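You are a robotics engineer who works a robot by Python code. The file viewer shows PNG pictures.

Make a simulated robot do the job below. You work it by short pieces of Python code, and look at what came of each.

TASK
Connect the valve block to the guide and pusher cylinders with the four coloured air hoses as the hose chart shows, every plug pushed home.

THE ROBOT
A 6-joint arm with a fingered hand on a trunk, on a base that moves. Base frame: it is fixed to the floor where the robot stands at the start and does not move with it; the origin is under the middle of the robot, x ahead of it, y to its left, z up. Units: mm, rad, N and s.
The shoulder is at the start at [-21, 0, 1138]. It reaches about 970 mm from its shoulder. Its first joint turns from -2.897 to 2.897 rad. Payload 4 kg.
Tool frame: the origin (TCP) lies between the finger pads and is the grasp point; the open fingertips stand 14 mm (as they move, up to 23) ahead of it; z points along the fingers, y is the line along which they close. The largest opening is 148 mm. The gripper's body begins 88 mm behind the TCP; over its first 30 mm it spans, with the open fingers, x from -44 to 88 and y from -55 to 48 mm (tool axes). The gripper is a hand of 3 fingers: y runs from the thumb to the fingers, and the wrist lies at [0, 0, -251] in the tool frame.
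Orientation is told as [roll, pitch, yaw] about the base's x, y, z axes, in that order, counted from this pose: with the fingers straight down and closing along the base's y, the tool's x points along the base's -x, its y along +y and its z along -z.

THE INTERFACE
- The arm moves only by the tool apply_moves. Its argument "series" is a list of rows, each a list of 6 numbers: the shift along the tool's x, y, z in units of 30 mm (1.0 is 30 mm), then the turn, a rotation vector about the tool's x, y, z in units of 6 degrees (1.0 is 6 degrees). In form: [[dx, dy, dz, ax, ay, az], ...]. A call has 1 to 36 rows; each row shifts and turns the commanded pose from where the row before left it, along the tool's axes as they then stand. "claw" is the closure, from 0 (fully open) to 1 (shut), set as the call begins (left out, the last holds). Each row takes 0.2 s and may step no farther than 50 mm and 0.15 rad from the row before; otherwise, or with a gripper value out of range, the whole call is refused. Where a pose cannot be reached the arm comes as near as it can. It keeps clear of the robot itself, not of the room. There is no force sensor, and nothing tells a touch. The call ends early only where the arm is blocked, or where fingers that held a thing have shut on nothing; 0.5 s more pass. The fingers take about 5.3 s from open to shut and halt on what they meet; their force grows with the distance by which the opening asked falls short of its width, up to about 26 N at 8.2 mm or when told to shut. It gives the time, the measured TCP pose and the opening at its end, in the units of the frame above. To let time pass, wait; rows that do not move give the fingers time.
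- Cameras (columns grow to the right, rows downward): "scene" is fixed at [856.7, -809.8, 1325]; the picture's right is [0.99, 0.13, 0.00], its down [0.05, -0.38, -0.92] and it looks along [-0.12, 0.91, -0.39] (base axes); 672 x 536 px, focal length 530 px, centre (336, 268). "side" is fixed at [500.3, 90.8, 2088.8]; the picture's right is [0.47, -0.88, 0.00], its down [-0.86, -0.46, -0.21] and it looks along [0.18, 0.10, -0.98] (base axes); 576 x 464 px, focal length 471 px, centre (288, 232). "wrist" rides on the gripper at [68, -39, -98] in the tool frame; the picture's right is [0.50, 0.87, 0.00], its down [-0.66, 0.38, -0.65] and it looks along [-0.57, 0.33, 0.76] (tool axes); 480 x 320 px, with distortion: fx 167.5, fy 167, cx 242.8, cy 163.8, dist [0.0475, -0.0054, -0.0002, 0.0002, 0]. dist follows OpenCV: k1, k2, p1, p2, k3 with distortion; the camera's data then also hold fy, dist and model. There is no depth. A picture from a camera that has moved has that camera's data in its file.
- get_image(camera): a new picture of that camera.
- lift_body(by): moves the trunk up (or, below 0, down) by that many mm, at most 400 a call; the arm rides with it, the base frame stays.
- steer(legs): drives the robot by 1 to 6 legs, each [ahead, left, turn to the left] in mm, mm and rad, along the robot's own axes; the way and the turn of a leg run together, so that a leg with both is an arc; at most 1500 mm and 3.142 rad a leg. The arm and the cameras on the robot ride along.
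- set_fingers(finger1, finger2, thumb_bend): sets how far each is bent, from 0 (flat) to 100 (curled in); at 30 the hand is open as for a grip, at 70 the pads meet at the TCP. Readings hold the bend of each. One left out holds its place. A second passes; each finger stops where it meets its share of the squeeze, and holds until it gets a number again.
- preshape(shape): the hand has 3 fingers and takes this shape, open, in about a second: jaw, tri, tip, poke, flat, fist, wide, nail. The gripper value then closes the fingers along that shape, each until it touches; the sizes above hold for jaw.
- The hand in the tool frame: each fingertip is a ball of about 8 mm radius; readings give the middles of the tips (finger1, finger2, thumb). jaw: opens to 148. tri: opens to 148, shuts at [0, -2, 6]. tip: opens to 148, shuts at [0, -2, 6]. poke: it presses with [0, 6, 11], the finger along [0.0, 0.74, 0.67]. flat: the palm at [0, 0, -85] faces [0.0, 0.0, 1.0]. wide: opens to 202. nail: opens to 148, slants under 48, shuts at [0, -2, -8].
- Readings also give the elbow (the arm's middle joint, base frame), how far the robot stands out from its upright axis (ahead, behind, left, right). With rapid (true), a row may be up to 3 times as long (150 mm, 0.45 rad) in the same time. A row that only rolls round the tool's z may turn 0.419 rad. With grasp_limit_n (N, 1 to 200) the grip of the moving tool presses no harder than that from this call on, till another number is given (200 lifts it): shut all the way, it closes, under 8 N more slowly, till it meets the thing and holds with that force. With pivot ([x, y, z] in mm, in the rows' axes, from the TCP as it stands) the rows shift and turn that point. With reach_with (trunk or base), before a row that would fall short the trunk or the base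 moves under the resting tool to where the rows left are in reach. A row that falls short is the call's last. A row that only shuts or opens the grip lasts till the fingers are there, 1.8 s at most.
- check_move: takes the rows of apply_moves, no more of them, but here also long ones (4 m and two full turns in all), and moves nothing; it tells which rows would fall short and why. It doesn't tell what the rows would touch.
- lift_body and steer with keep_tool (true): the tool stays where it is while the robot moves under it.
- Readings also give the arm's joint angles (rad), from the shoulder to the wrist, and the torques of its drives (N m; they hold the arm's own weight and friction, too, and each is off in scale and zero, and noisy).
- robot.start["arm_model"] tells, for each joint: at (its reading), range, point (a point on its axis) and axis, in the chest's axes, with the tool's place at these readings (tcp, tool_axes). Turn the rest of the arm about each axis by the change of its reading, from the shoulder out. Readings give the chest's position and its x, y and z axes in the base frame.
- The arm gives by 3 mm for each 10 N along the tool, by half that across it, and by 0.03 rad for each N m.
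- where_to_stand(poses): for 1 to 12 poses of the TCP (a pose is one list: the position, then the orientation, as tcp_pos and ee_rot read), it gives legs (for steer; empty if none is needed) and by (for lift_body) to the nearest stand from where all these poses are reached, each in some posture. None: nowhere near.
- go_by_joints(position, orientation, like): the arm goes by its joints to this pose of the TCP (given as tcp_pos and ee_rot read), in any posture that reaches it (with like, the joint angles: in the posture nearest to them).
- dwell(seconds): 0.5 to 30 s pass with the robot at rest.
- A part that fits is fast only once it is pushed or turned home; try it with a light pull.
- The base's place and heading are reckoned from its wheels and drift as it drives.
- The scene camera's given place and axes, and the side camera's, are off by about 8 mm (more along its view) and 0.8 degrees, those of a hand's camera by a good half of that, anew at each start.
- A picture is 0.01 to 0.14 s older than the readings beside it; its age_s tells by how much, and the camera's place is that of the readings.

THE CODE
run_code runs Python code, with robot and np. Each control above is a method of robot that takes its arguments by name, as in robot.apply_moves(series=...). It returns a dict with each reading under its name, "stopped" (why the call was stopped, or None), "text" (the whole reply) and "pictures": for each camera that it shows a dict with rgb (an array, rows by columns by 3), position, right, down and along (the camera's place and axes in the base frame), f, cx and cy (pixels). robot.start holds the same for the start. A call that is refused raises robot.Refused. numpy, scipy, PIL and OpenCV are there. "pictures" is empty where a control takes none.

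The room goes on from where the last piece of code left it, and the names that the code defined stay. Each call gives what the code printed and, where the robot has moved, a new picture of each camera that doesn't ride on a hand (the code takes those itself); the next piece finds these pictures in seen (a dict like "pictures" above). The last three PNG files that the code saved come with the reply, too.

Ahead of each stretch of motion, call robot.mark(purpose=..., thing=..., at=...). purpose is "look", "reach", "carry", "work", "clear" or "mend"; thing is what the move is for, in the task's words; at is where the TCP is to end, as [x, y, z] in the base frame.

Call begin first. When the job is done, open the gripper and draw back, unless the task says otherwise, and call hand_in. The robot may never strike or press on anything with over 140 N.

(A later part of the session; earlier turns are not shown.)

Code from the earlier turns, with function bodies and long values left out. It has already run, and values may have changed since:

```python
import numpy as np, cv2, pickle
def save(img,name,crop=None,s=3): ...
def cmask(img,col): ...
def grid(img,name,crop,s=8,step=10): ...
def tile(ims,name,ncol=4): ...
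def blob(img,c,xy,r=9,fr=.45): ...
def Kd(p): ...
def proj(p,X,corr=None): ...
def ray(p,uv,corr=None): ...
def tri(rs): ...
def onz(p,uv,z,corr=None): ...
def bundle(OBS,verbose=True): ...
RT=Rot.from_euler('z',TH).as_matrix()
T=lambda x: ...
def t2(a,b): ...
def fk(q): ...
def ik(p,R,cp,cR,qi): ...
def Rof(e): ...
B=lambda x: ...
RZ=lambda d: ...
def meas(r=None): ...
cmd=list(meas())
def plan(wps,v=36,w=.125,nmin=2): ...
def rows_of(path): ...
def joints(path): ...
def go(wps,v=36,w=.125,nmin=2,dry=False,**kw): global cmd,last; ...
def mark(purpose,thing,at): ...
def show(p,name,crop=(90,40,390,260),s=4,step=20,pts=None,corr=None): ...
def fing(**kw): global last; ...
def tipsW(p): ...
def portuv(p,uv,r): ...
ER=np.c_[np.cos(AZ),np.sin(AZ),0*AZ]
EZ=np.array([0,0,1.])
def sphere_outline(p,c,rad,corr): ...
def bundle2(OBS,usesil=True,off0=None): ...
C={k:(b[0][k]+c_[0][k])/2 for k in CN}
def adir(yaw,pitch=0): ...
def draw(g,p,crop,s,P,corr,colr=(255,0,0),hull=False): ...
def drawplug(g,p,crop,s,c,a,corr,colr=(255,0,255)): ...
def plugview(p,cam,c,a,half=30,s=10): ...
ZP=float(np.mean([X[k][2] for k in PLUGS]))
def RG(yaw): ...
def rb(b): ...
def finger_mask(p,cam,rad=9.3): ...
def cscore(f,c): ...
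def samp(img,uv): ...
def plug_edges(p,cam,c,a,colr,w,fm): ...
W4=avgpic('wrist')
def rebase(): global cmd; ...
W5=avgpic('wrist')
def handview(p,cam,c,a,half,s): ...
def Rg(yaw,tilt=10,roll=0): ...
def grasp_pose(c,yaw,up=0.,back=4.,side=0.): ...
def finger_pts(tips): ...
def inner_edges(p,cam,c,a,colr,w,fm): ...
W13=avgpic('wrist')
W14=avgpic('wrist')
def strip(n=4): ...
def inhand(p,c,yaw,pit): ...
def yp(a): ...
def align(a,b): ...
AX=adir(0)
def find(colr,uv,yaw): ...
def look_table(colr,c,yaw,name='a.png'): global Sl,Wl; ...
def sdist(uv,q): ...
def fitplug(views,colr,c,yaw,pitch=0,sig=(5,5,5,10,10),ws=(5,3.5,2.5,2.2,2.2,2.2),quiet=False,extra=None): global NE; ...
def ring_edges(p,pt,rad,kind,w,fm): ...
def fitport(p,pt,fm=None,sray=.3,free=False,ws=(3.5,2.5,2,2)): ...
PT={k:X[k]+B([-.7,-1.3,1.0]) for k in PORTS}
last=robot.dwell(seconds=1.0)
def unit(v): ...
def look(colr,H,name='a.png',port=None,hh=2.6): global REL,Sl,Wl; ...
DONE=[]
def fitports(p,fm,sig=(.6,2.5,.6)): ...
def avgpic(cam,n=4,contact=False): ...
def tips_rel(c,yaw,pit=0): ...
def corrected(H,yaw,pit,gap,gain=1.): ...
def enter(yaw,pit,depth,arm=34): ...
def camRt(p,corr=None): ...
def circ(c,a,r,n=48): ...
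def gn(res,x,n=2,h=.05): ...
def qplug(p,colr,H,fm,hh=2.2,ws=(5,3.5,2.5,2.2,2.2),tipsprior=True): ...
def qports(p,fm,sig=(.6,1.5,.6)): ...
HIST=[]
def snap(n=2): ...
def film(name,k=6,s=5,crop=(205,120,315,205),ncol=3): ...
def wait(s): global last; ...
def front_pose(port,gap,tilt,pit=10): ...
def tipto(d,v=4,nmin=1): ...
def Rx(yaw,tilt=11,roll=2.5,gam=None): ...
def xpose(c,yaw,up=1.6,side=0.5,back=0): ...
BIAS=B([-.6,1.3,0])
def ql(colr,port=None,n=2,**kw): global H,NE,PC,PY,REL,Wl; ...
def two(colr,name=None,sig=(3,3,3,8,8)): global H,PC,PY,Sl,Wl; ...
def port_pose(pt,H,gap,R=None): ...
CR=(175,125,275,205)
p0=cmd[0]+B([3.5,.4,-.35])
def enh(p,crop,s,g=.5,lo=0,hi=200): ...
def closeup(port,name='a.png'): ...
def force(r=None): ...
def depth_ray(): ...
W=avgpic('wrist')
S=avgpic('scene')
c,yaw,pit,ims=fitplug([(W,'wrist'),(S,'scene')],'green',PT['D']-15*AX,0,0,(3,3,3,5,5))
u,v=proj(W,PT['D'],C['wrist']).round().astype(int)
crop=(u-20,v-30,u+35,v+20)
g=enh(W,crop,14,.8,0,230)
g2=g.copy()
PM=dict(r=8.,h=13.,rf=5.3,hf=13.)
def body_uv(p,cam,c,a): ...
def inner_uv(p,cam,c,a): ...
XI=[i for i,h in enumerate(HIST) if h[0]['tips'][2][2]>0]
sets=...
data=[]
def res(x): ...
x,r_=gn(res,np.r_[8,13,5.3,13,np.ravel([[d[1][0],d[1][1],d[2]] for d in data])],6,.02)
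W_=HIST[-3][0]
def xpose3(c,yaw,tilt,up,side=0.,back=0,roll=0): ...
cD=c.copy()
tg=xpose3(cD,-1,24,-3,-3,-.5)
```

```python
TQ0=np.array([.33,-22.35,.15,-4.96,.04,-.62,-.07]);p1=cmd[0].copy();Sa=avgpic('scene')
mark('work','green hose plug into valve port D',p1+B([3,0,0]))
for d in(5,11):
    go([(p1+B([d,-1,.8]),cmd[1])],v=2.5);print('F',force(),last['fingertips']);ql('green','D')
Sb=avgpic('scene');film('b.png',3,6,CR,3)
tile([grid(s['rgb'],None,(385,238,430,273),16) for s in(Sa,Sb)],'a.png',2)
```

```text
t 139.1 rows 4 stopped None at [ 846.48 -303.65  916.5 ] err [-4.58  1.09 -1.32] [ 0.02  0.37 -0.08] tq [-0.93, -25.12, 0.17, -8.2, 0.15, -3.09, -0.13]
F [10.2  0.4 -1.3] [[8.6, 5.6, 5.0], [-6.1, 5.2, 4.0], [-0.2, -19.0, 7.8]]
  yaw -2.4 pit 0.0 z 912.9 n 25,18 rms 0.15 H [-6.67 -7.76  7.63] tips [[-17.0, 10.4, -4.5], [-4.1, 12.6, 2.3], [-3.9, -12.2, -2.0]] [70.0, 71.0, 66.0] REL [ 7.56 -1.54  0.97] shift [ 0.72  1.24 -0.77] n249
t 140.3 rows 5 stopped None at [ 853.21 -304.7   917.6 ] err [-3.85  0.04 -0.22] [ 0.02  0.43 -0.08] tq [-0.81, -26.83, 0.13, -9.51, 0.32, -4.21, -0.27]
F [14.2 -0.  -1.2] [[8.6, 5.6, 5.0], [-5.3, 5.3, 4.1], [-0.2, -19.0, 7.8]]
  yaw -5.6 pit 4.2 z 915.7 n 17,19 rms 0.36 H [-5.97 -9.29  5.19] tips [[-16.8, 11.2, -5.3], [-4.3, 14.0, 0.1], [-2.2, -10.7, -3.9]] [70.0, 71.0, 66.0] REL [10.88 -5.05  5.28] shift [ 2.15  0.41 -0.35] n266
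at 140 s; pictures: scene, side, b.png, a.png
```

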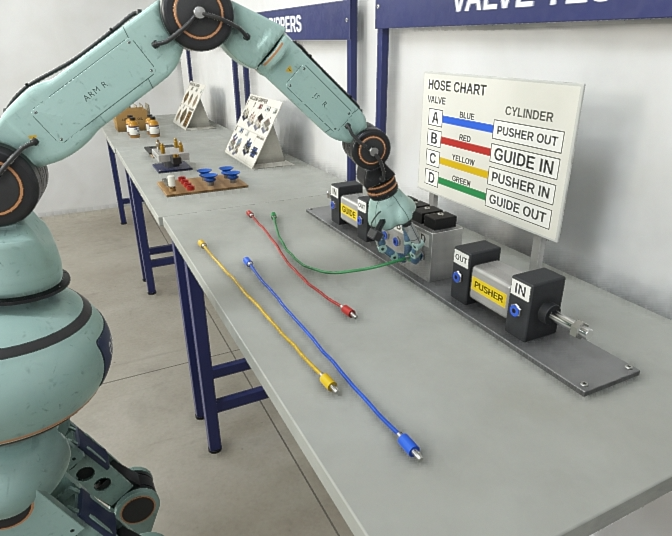

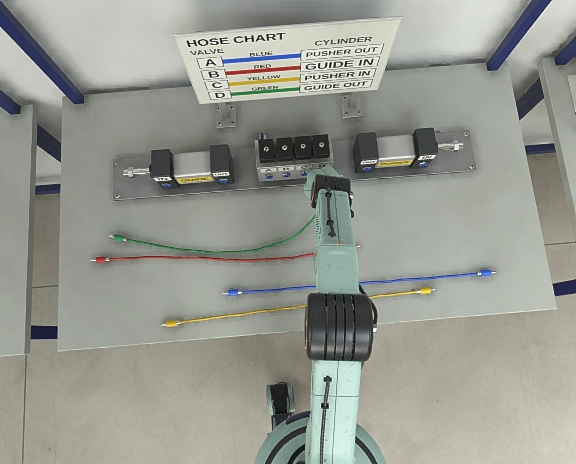

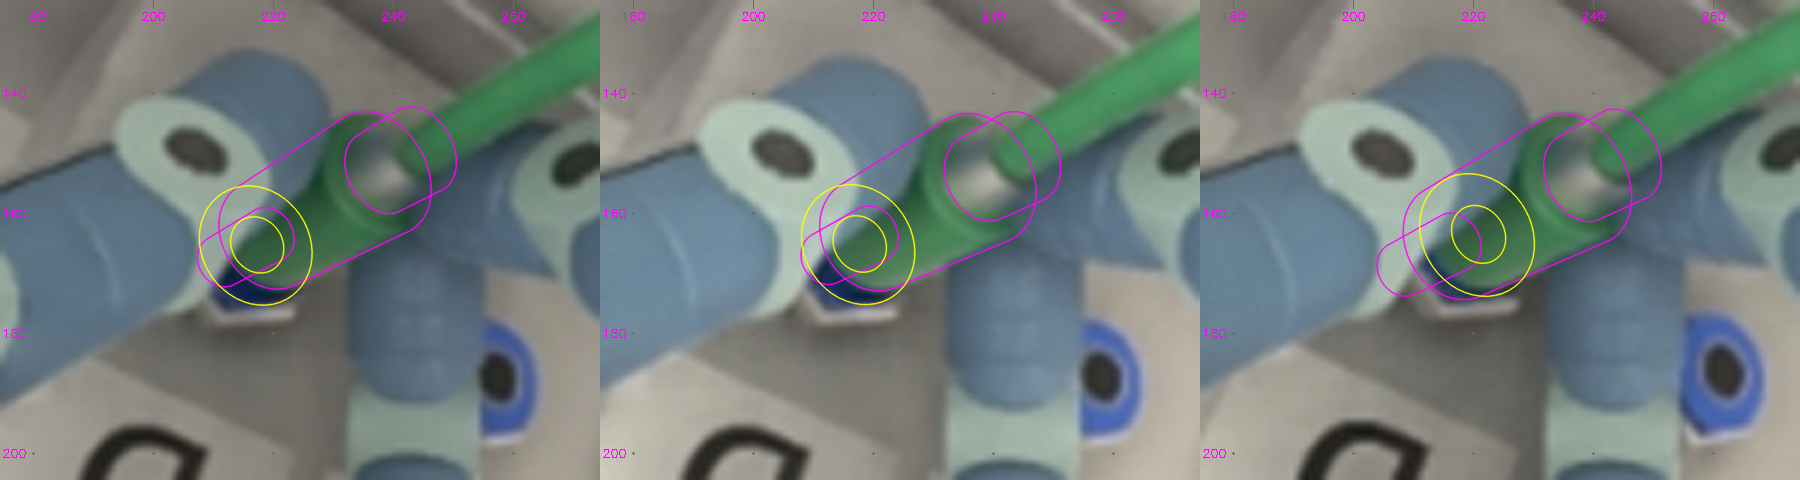

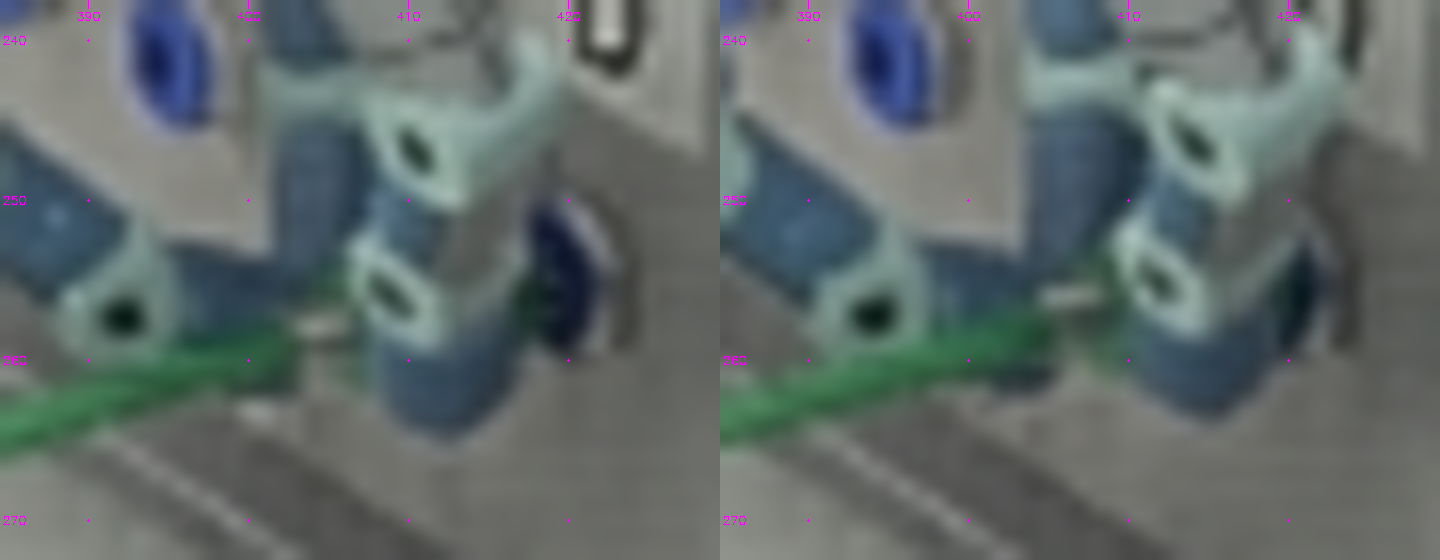

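```python
import inspect
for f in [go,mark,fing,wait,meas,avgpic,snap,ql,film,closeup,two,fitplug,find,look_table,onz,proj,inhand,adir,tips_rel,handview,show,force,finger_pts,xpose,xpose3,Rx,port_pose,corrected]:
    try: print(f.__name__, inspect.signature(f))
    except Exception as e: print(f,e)
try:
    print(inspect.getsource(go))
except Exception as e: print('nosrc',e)
print(type(cmd), cmd)
print(T(p1), force())
```

```text
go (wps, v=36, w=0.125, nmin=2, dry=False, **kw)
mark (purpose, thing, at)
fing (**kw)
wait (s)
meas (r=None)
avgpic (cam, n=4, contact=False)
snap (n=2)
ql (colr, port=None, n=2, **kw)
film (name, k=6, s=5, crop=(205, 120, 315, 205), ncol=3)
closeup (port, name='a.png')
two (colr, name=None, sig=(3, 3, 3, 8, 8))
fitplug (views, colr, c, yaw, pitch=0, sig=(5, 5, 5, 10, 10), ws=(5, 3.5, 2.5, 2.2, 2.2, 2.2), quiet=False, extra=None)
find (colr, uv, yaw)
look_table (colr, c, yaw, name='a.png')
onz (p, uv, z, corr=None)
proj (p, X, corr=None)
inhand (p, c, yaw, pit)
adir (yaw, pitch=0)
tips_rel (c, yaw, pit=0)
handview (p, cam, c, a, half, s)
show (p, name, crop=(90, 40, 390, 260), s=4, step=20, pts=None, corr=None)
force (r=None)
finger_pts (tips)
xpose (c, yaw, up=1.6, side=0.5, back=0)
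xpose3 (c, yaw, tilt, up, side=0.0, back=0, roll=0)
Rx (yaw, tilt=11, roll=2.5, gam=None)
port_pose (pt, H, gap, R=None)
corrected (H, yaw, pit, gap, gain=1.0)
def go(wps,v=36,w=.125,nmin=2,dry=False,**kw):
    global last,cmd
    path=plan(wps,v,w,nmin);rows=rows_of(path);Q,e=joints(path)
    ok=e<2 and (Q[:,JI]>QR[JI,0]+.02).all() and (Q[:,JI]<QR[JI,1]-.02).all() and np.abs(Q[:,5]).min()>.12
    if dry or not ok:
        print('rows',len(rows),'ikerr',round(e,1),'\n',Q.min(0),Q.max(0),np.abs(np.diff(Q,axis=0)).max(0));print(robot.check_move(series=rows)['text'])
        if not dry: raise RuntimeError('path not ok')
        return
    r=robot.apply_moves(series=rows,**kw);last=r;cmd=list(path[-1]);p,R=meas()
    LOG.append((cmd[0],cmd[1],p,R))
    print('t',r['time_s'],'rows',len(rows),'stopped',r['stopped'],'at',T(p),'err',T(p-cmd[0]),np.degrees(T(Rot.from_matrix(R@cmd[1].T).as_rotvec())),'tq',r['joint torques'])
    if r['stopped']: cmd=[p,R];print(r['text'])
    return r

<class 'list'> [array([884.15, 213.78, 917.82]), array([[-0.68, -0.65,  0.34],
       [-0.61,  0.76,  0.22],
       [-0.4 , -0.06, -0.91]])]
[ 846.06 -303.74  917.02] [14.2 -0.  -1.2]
at 140 s; pictures: none, as the robot has not moved
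```

```python
mark('work','green hose plug in port D',p1+B([15,-1,.8]))
for d in (13.5,15.5):
    go([(p1+B([d,-1,.8]),cmd[1])],v=2);print(force());ql('green','D')
film('a.png',4,5,CR,2)
```

```text
t 140.9 rows 3 stopped None at [ 853.48 -304.64  917.5 ] err [-6.08  0.1  -0.32] [ 0.02  0.37 -0.2 ] tq [-1.81, -26.91, 0.22, -10.58, 0.23, -4.92, -0.16]
[17.9  0.5 -2.5]
  yaw -2.3 pit 1.8 z 914.2 n 18,18 rms 0.34 H [-6.05 -8.03  6.58] tips [[-16.2, 10.9, -4.7], [-3.8, 13.0, 1.3], [-3.1, -11.8, -2.6]] [70.0, 71.0, 66.0] REL [12.24 -2.31  2.83] shift [ 1.7   0.54 -0.49] n265
t 141.6 rows 3 stopped None at [ 853.84 -304.64  917.4 ] err [-7.72  0.1  -0.42] [ 0.11  0.5  -0.15] tq [-2.04, -28.04, 0.14, -11.91, 0.27, -6.2, -0.24]
[23.2  0.2 -3.8]
  yaw -5.9 pit 5.7 z 915.1 n 17,19 rms 0.26 H [-5.72 -9.05  5.26] tips [[-17.1, 10.5, -5.5], [-4.0, 13.8, 0.4], [-2.0, -10.9, -3.7]] [70.0, 71.0, 66.0] REL [11.62 -5.18  5.73] shift [ 0.73  0.64 -0.71] n264
at 142 s; pictures: scene, side, a.png
```

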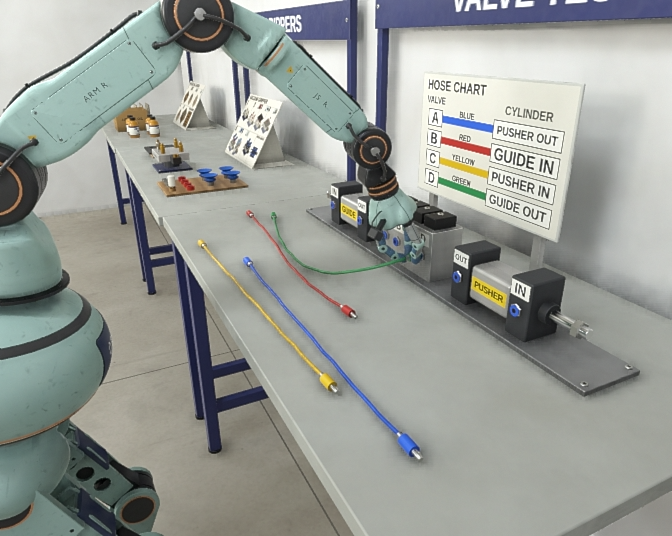

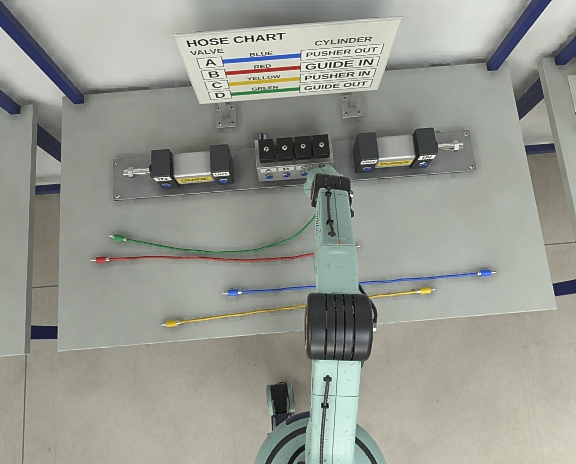

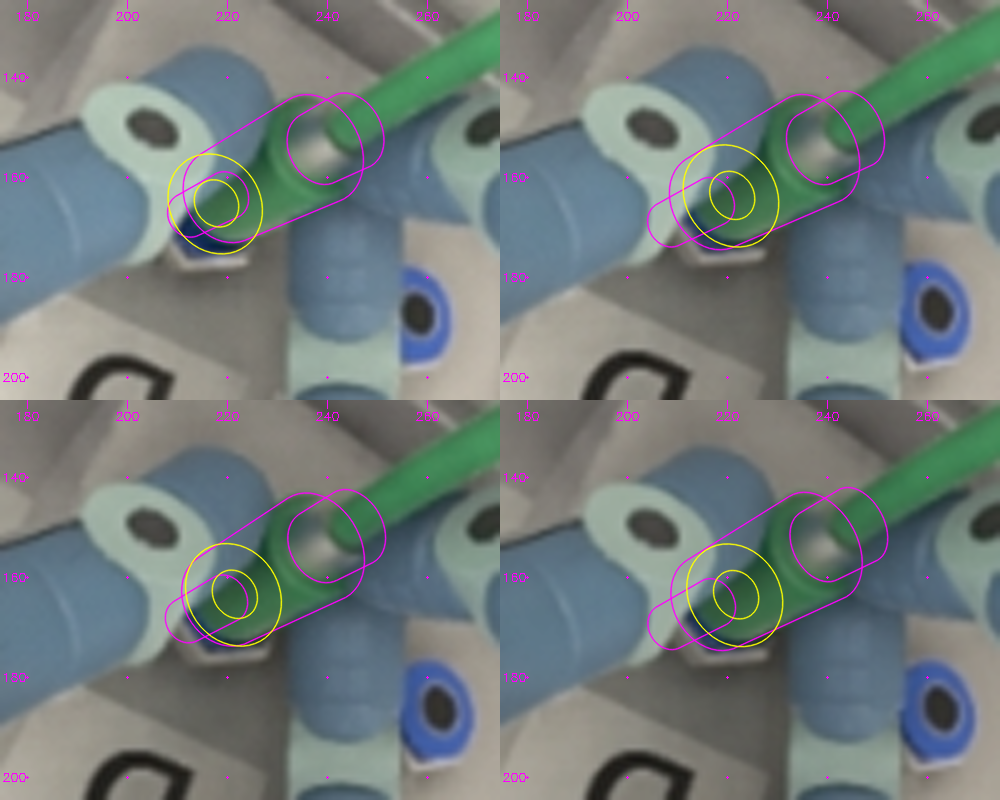

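```python
P,R=meas()
for f in finger_pts(np.array(last['fingertips'])): print(T(P+f@R.T))
mark('work','light pull on green hose plug in port D',p1+B([2,-1,.8]))
go([(p1+B([2,-1,.8]),cmd[1])],v=4);print(force());ql('green','D')
film('a.png',2,5,CR,2)
```

```text
[[ 786.94 -289.97  984.17]
 [ 801.82 -288.3   937.52]
 [ 827.11 -294.34  915.3 ]
 [ 846.97 -300.7   908.28]]
[[ 845.96 -281.04 1009.76]
 [ 867.74 -278.17  965.95]
 [ 867.05 -288.15  933.24]
 [ 859.64 -298.69  915.41]]
[[ 823.4  -341.22 1000.38]
 [ 843.87 -352.01  957.19]
 [ 852.88 -333.25  930.05]
 [ 859.48 -323.48  911.48]]
t 142.9 rows 6 stopped None at [ 850.47 -303.03  917.6 ] err [ 2.41  1.71 -0.22] [-0.05 -0.16 -0.04] tq [-0.13, -22.94, 0.08, -3.29, -0.02, 1.19, -0.04]
[-9.1  1.6  5.1]
  yaw -4.0 pit 6.3 z 913.5 n 14,19 rms 0.35 H [-9.12 -7.88  8.93] tips [[-18.6, 8.6, -0.6], [-7.3, 11.5, 3.6], [-6.4, -12.7, -1.2]] [70.0, 71.0, 66.0] REL [14.3  -2.67  4.18] shift [ 0.05  1.99 -0.4 ] n269
at 143 s; pictures: scene, side, a.png
```

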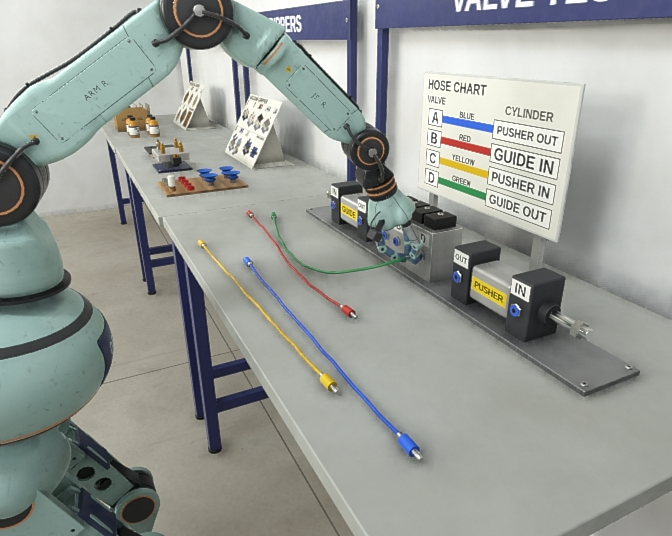

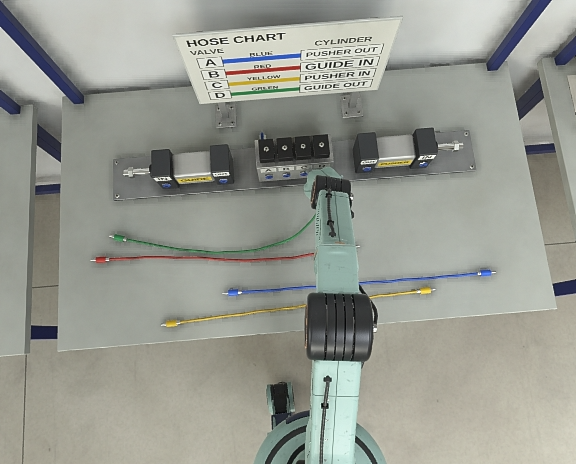

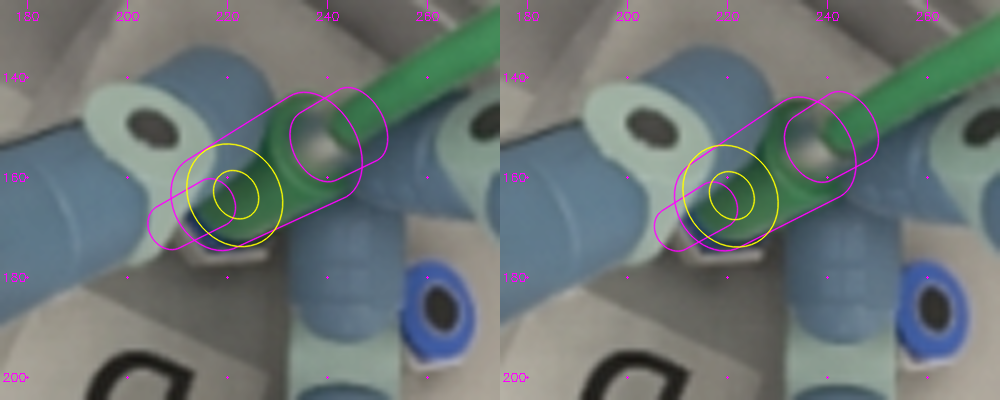

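```python
p2=p1+B([4.5,.5,.6])
mark('clear','green hose plug in port D',p2+B([-30,8,50]))
go([(p2,cmd[1])],v=3);print(force())
fing(finger1=68,finger2=68,thumb_bend=56)
go([(p2+B([-4,3.5,3]),cmd[1]),(p2+B([-16,4,26]),cmd[1]),(p2+B([-30,8,50]),cmd[1])],v=14)
Wl=avgpic('wrist',4);Sl=avgpic('scene',4)
c,yaw,pit,ims=fitplug([(Wl,'wrist'),(Sl,'scene')],'green',PT['D']-AX*14,0,0,(4,1,1,3,3));print(T(c-PT['D']))
u,v=proj(Sl,PT['D'],C['scene']).round().astype(int)
tile(ims+[enh(Sl,(u-24,v-18,u+11,v+17),16,.6,10,170)],'a.png',3)
```

```text
t 143.6 rows 3 stopped None at [ 850.55 -302.73  917.7 ] err [-0.01  0.51  0.08] [-0.07 -0.05 -0.04] tq [-1.4, -23.17, 0.23, -4.81, 0.05, 0.2, -0.01]
[-3.9  2.5  3.4]
t 144.7 bend [68.0, 68.0, 56.0] tips [[11.6, 6.0, 6.3], [-9.6, 6.1, 6.5], [-0.5, -34.1, 5.8]] w 26.9 stopped None err [-0.36 -0.57  1.38]
t 146.5 rows 7 stopped None at [ 819.67 -292.22  968.1 ] err [-0.89  3.02  0.48] [-0.07 -0.05 -0.04] tq [-0.38, -21.69, 0.25, -5.4, -0.11, -0.47, 0.0]
plug [ 864.   -309.64  911.33   -1.43    0.79] n [57, 28] 26 rms px 0.3 sig [0.58 0.16 0.42 0.6  0.75]
[-11.51   1.63  -1.39]
at 147 s; pictures: scene, side, a.png
```

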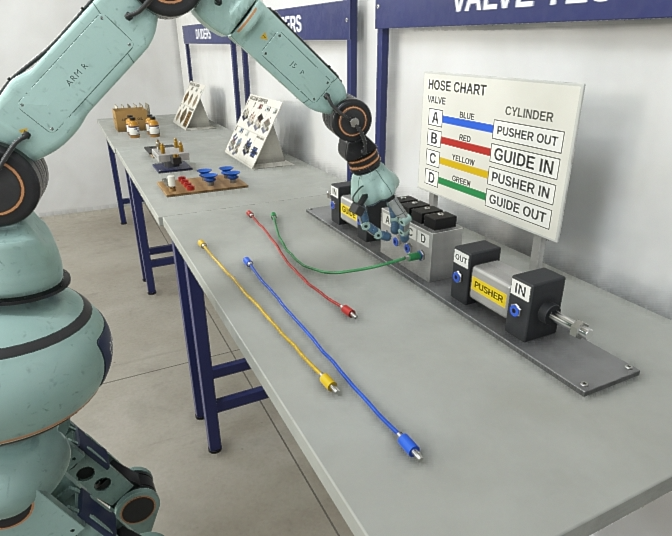

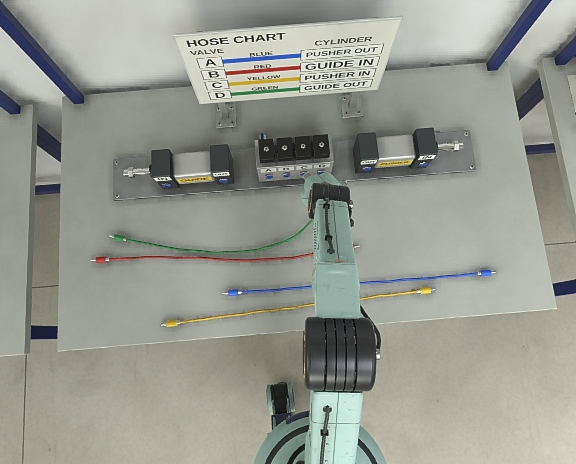

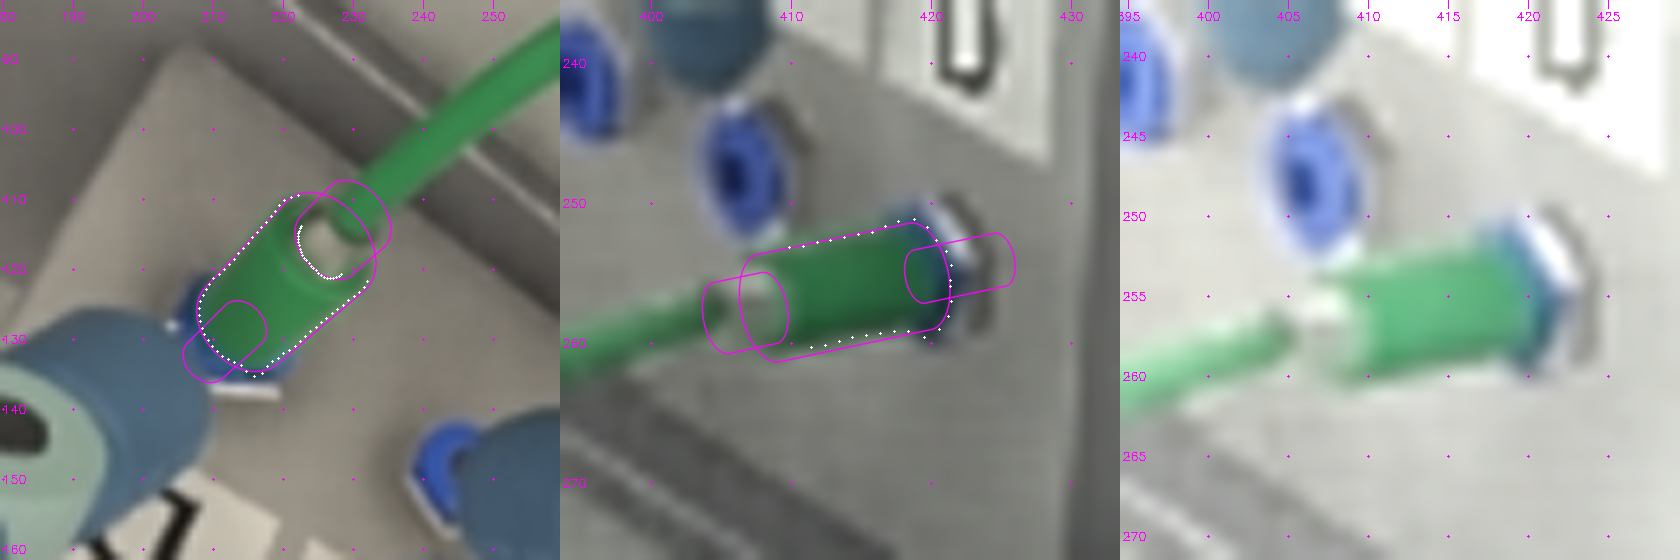

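```python
print(len(HIST))
for i,(W,c_,a_,pt) in enumerate(HIST[-24:]):
    P,R=W['tool'];f=finger_pts(W['tips'])
    print(i-24,T(P).round(1),'kn',T(P+R@f[1][1]).round(1),T(P+R@f[1][2]).round(1),'tips',T(P+W['tips']@R.T).round(1).tolist(),'tilt',np.degrees(np.arcsin(T(R[:,2])[0])).round(1))
cg,yg,_,ims=find('green',(118,237),70);tile(ims,'a.png',2)
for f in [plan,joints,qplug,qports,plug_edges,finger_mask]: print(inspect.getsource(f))
```

```text
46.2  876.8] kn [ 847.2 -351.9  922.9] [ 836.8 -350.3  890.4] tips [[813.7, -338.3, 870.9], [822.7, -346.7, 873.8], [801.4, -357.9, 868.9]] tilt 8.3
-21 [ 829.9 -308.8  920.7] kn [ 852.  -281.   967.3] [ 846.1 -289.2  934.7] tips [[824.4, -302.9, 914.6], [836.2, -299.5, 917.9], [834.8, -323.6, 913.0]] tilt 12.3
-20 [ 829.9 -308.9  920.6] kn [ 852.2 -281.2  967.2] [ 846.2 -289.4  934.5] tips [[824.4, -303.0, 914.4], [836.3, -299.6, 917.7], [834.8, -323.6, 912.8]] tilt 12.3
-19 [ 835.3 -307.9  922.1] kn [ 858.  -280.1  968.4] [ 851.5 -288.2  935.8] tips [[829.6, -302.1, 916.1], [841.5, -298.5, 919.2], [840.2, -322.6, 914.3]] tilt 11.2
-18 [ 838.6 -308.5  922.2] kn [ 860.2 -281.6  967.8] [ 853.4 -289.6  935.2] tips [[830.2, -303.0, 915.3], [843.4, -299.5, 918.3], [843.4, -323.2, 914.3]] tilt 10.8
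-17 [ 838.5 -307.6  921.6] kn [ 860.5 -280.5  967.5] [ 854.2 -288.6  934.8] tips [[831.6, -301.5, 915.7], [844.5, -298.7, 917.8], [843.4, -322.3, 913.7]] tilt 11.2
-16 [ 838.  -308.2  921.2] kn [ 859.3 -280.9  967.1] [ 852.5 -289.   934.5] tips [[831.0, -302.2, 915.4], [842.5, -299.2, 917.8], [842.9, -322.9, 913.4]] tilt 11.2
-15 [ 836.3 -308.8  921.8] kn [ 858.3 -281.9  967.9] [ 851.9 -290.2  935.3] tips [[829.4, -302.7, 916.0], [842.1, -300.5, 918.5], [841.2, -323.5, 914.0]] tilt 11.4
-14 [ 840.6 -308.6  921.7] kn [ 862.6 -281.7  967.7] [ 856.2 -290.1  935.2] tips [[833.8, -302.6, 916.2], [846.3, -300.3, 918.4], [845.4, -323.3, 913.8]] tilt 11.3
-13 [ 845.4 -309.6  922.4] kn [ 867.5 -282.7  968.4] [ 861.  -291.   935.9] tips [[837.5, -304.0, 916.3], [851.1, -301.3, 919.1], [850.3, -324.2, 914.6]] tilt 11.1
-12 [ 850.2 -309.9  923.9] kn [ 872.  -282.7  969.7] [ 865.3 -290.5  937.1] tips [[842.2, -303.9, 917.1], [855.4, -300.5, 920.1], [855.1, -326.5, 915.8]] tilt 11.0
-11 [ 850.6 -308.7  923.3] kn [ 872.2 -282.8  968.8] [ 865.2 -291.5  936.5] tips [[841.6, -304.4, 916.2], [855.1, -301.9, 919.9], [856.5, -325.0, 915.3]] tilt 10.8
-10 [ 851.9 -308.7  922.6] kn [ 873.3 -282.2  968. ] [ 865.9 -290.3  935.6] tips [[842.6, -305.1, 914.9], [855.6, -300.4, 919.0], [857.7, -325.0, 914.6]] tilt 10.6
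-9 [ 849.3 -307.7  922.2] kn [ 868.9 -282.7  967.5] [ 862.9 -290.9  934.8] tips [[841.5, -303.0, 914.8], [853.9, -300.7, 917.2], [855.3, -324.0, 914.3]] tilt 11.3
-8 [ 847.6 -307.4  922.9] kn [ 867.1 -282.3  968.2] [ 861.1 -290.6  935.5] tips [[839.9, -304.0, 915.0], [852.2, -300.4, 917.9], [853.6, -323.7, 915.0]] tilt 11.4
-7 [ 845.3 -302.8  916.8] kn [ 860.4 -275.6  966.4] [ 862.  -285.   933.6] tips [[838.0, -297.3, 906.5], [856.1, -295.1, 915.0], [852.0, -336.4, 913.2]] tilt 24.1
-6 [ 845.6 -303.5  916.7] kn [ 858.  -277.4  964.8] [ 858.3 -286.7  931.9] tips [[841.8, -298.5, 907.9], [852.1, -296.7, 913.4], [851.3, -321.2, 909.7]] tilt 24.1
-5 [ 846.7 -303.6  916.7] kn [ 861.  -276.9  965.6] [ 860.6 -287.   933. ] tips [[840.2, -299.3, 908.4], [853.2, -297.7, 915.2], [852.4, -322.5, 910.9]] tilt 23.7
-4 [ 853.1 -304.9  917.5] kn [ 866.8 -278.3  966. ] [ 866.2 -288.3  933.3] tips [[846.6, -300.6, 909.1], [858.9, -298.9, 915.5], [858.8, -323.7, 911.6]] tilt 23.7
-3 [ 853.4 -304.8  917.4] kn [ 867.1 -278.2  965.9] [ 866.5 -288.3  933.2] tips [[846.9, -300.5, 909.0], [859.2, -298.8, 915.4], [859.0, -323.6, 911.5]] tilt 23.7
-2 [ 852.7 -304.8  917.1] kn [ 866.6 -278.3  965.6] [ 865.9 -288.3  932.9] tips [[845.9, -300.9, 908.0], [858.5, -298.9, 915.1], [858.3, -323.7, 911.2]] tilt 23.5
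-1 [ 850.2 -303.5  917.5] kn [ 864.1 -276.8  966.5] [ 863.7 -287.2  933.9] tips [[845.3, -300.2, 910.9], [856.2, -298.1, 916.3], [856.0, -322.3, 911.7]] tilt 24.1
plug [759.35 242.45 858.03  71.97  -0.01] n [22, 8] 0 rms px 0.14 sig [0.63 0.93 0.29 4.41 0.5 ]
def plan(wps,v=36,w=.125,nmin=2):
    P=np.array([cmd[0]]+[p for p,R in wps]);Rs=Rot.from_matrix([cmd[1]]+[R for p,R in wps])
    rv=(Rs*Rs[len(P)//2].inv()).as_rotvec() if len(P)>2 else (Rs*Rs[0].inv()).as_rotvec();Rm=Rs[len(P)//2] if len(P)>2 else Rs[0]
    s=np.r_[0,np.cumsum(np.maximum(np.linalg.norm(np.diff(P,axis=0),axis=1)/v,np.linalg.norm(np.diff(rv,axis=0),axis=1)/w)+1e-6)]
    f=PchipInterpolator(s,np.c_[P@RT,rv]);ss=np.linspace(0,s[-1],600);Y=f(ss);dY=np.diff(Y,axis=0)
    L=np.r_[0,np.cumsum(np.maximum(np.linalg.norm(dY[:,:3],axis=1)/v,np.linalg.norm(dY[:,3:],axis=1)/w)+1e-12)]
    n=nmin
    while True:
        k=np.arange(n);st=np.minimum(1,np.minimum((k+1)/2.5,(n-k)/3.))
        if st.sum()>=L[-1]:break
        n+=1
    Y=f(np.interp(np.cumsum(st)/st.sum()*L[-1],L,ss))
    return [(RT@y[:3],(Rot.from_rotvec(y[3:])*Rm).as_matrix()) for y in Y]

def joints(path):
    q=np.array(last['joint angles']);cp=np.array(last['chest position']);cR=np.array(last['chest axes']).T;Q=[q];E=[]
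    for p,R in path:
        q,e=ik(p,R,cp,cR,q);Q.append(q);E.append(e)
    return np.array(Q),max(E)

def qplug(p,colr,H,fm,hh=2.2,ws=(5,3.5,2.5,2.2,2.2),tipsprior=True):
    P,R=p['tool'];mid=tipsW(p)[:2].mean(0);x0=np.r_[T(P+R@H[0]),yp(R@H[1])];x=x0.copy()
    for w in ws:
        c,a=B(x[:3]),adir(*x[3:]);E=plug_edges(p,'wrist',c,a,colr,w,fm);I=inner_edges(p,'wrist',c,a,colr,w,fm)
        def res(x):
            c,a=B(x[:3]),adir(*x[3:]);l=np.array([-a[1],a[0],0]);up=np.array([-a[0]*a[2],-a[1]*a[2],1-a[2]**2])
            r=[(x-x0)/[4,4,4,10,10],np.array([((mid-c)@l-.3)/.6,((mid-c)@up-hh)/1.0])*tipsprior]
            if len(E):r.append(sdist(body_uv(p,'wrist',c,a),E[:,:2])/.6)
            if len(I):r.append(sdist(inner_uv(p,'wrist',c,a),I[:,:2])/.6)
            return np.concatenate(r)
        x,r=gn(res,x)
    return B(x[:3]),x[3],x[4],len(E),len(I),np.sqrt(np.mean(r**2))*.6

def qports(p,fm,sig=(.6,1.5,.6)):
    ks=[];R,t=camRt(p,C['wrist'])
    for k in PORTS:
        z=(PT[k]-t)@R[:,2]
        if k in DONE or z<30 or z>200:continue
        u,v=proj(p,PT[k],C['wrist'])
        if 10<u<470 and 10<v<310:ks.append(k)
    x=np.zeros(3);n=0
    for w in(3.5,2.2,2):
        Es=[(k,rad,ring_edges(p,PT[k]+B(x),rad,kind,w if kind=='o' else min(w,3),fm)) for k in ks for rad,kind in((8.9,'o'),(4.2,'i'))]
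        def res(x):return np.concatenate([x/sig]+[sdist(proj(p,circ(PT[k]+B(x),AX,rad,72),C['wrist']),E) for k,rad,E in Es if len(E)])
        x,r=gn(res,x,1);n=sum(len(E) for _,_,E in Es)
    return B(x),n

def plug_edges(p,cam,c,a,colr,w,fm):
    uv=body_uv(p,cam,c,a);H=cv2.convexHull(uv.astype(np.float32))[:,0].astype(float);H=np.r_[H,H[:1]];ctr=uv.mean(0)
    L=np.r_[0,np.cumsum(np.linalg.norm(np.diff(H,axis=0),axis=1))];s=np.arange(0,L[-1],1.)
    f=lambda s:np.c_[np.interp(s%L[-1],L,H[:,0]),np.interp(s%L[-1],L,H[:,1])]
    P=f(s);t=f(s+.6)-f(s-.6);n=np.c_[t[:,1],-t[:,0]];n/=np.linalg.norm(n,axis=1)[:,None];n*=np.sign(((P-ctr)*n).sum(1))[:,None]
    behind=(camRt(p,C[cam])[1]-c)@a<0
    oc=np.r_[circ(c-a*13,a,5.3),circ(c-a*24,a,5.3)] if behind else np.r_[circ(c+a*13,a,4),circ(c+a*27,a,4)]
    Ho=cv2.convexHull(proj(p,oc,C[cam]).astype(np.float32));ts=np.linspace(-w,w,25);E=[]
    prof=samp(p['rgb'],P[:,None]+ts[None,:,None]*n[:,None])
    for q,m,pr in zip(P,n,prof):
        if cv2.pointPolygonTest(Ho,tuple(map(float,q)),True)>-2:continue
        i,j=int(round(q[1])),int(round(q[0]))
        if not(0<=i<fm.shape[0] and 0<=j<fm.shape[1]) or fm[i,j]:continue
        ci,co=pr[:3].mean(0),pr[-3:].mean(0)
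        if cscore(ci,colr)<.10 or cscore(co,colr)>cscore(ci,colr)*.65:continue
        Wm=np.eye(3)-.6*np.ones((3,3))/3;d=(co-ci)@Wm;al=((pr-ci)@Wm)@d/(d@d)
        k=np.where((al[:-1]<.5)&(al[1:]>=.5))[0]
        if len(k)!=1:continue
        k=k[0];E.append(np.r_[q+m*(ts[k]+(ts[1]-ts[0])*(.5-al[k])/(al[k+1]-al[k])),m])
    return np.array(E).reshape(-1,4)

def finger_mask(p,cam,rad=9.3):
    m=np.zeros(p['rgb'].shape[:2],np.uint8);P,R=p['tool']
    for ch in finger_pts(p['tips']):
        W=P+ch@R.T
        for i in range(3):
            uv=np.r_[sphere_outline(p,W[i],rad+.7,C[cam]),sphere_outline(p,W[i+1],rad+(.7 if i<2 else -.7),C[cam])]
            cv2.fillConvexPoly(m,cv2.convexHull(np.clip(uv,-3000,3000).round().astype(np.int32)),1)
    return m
at 147 s; pictures: a.png
```

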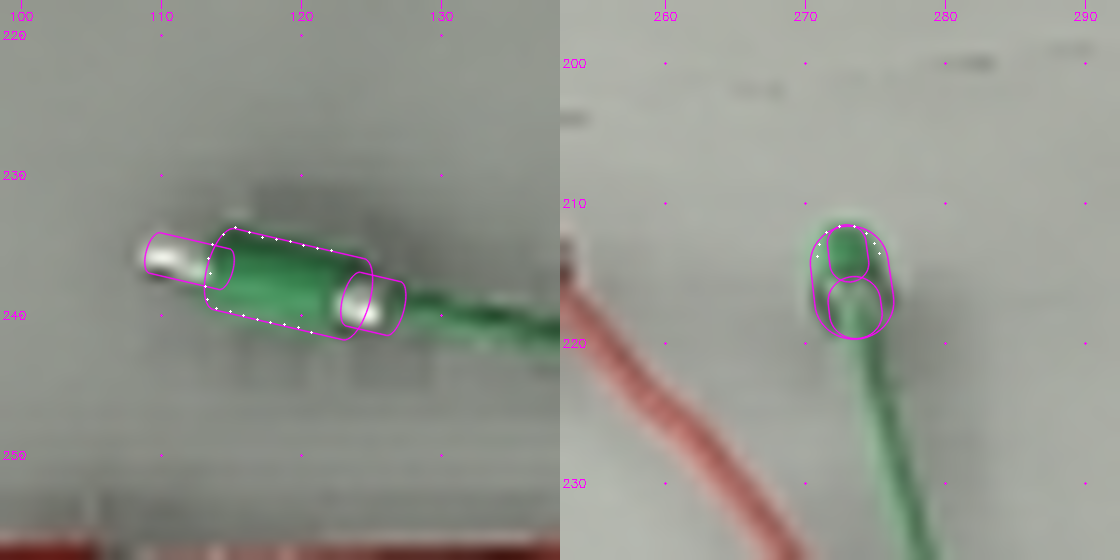

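```python
TILT=18
def xp(c,yaw,up=1.2,side=0.,back=0,tilt=None,roll=2.5):
    return xpose3(np.r_[c[:2],ZP],yaw,TILT if tilt is None else tilt,up,side,back,roll)
ps=avgpic('scene')
uv=blob(ps['rgb'],'red',(349,311),8)
c,yaw,_,ims=fitplug([(ps,'scene')],'red',onz(ps,uv,857.6,C['scene']),-85,0,(4,4,.2,20,.5));tile(ims,'a.png',1)
tp=np.array([[7.5,4.35,6.2],[-7.5,4.35,6.2],[0,-19,6]])
for t,r in((11,2.5),(18,2.5),(18,4)):
    P,R=xp(c,yaw,1.2,0,0,t,r);print(t,r,((P+BIAS+tp@R.T-c)@(RT@RZ(yaw))).round(1).tolist())
hv=xp(c,yaw,20,2)
mid=(B([745,-325,945]),Rx(-45,20))
go([mid,hv],dry=True)
print(last['joint angles'])
```

```text
plug [ 680.86 -369.34  857.58  -85.19    0.01] n [29] 0 rms px 0.21 sig [0.5  1.04 0.2  3.7  0.5 ]
11 2.5 [[-19.3, 12.5, 1.7], [-4.7, 14.7, 4.6], [-8.4, -9.5, 3.0]]
18 2.5 [[-19.3, 12.5, 1.7], [-5.2, 14.6, 6.4], [-8.8, -9.5, 4.3]]
18 4 [[-19.3, 12.5, 1.7], [-5.2, 14.5, 6.4], [-8.8, -9.6, 3.8]]
rows 14 ikerr 0.0 
 [ 0.05  0.51  0.    1.62 -0.57  0.4  -1.91] [0.09 0.62 0.   1.82 0.11 0.57 0.15] [0.01 0.02 0.   0.04 0.1  0.02 0.21]
every row is in reach
fingertips at the last pose, as now bent (base frame): [[771.0, 90.0, 879.0], [785.0, 77.0, 884.0], [751.0, 54.0, 881.0]]
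[0.087, 0.569, 0.0, 1.623, 0.113, 0.412, -1.908]
at 147 s; pictures: scene, side, a.png
```

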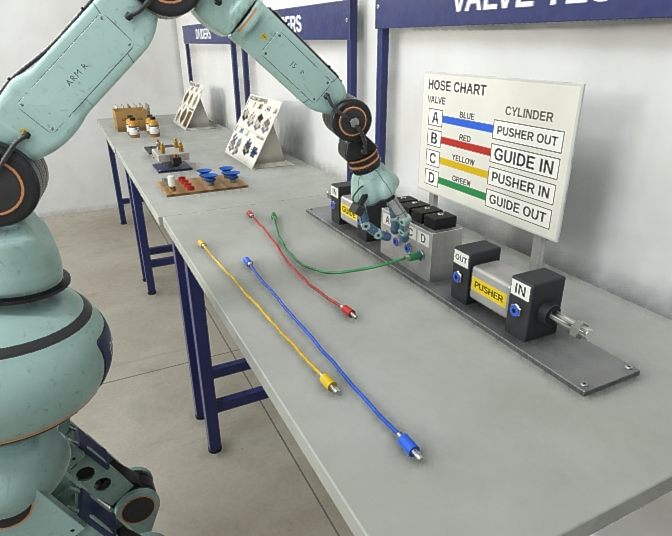

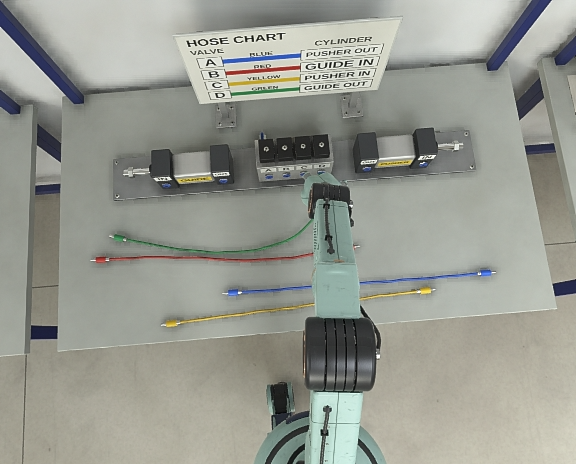

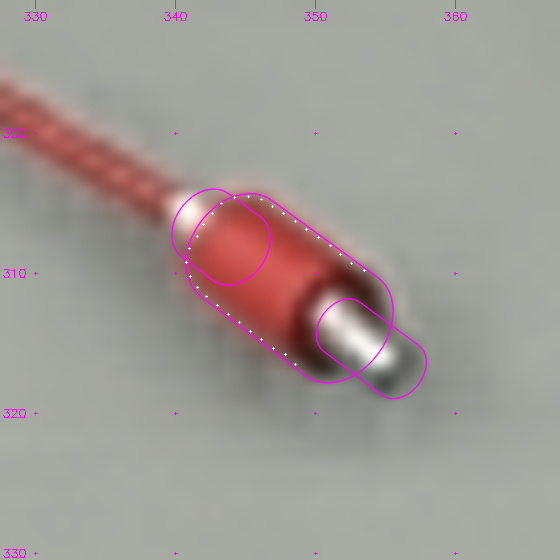

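```python
ROLL=4
def xp(c,yaw,up=1.2,side=0.,back=0,tilt=None,roll=None):
    return xpose3(np.r_[c[:2],ZP],yaw,TILT if tilt is None else tilt,up,side,back,ROLL if roll is None else roll)
hv=xp(c,yaw,20,2)
mark('reach','red hose plug',xp(c,yaw)[0])
go([mid,hv])
fing(finger1=70,finger2=70,thumb_bend=58)
c,yaw=look_table('red',c,yaw)
```

```text
t 149.7 rows 14 stopped None at [ 690.15 -356.78  885.9 ] err [-0.95 -0.49 -0.33] [-0.09  0.08 -0.06] tq [0.18, -19.93, 0.17, -3.66, -0.29, 0.05, -0.11]
t 150.6 bend [70.0, 70.0, 57.0] tips [[7.9, 3.8, 5.9], [-8.2, 3.3, 6.3], [0.1, -32.0, 6.4]] w 22.0 stopped None err [-0.89 -0.41 -0.23]
plug [ 681.25 -369.26  857.56  -84.84   -0.03] n [65] 27 rms px 0.15 sig [0.12 0.21 0.15 0.49 0.27]
[-18.83  13.16  20.59  -3.5   14.79  25.28]
at 151 s; pictures: scene, side, a.png
```

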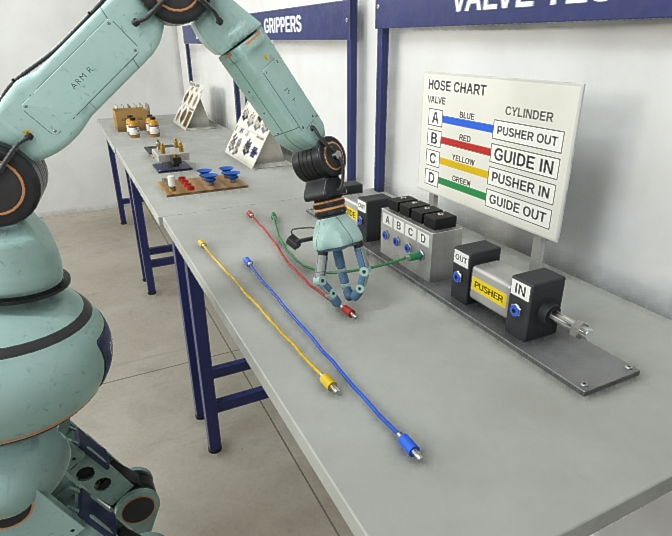

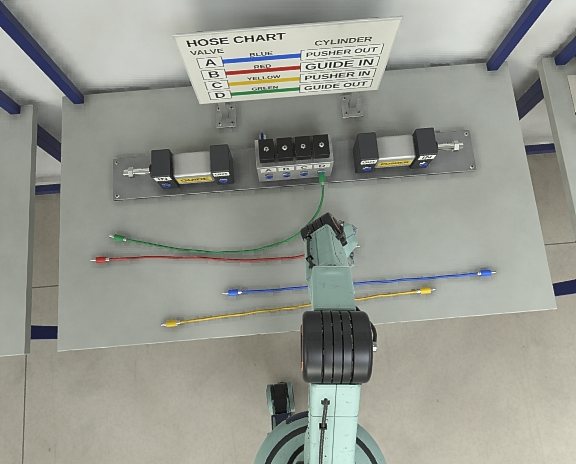

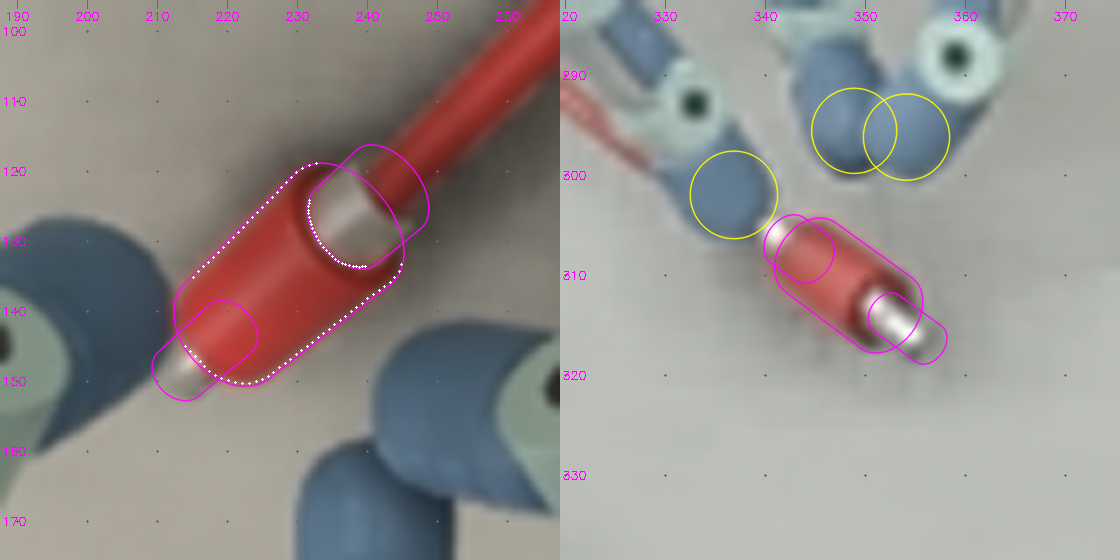

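```python
go([xp(c,yaw,1.3,.8,.3)],v=9)
fing(finger1=72,finger2=72,thumb_bend=68)
Wl=snap();H=inhand(Wl,c+B(RZ(yaw)@[0,3,0]),yaw,0)
Wl=avgpic('wrist',3);Sl=avgpic('scene',3)
c2,y2,pit,ims=fitplug([(Wl,'wrist')],'red',Wl['tool'][0]+Wl['tool'][1]@H[0],yaw,0,(5,5,.4,20,2));print(tips_rel(c2,y2,pit).round(1).tolist())
H=inhand(Wl,c2,y2,pit);print(H)
tile(ims+[handview(Sl,'scene',c2,adir(y2,pit),28,10)],'a.png',2)
```

```text
t 151.8 rows 4 stopped None at [ 690.25 -355.53  868.4 ] err [0.08 0.43 0.87] [ 0.01  0.16 -0.26] tq [-0.06, -20.22, 0.22, -4.0, -0.16, 0.18, -0.03]
t 153.2 bend [69.0, 69.0, 68.0] tips [[6.2, 7.5, 5.3], [-6.8, 8.3, 6.3], [0.7, -15.0, 8.7]] w 8.5 stopped None err [-0.11  0.32  1.07]
plug [ 689.39 -368.23  857.6   -84.57    0.1 ] n [19] 15 rms px 0.13 sig [0.38 0.6  0.39 0.99 0.74]
[[-18.3, 8.6, 3.9], [-5.8, 11.1, 7.0], [-8.9, -12.7, 2.0]]
(array([-8.65, -3.68, 14.11]), array([-0.94, -0.14,  0.31]))
at 153 s; pictures: scene, side, a.png
```

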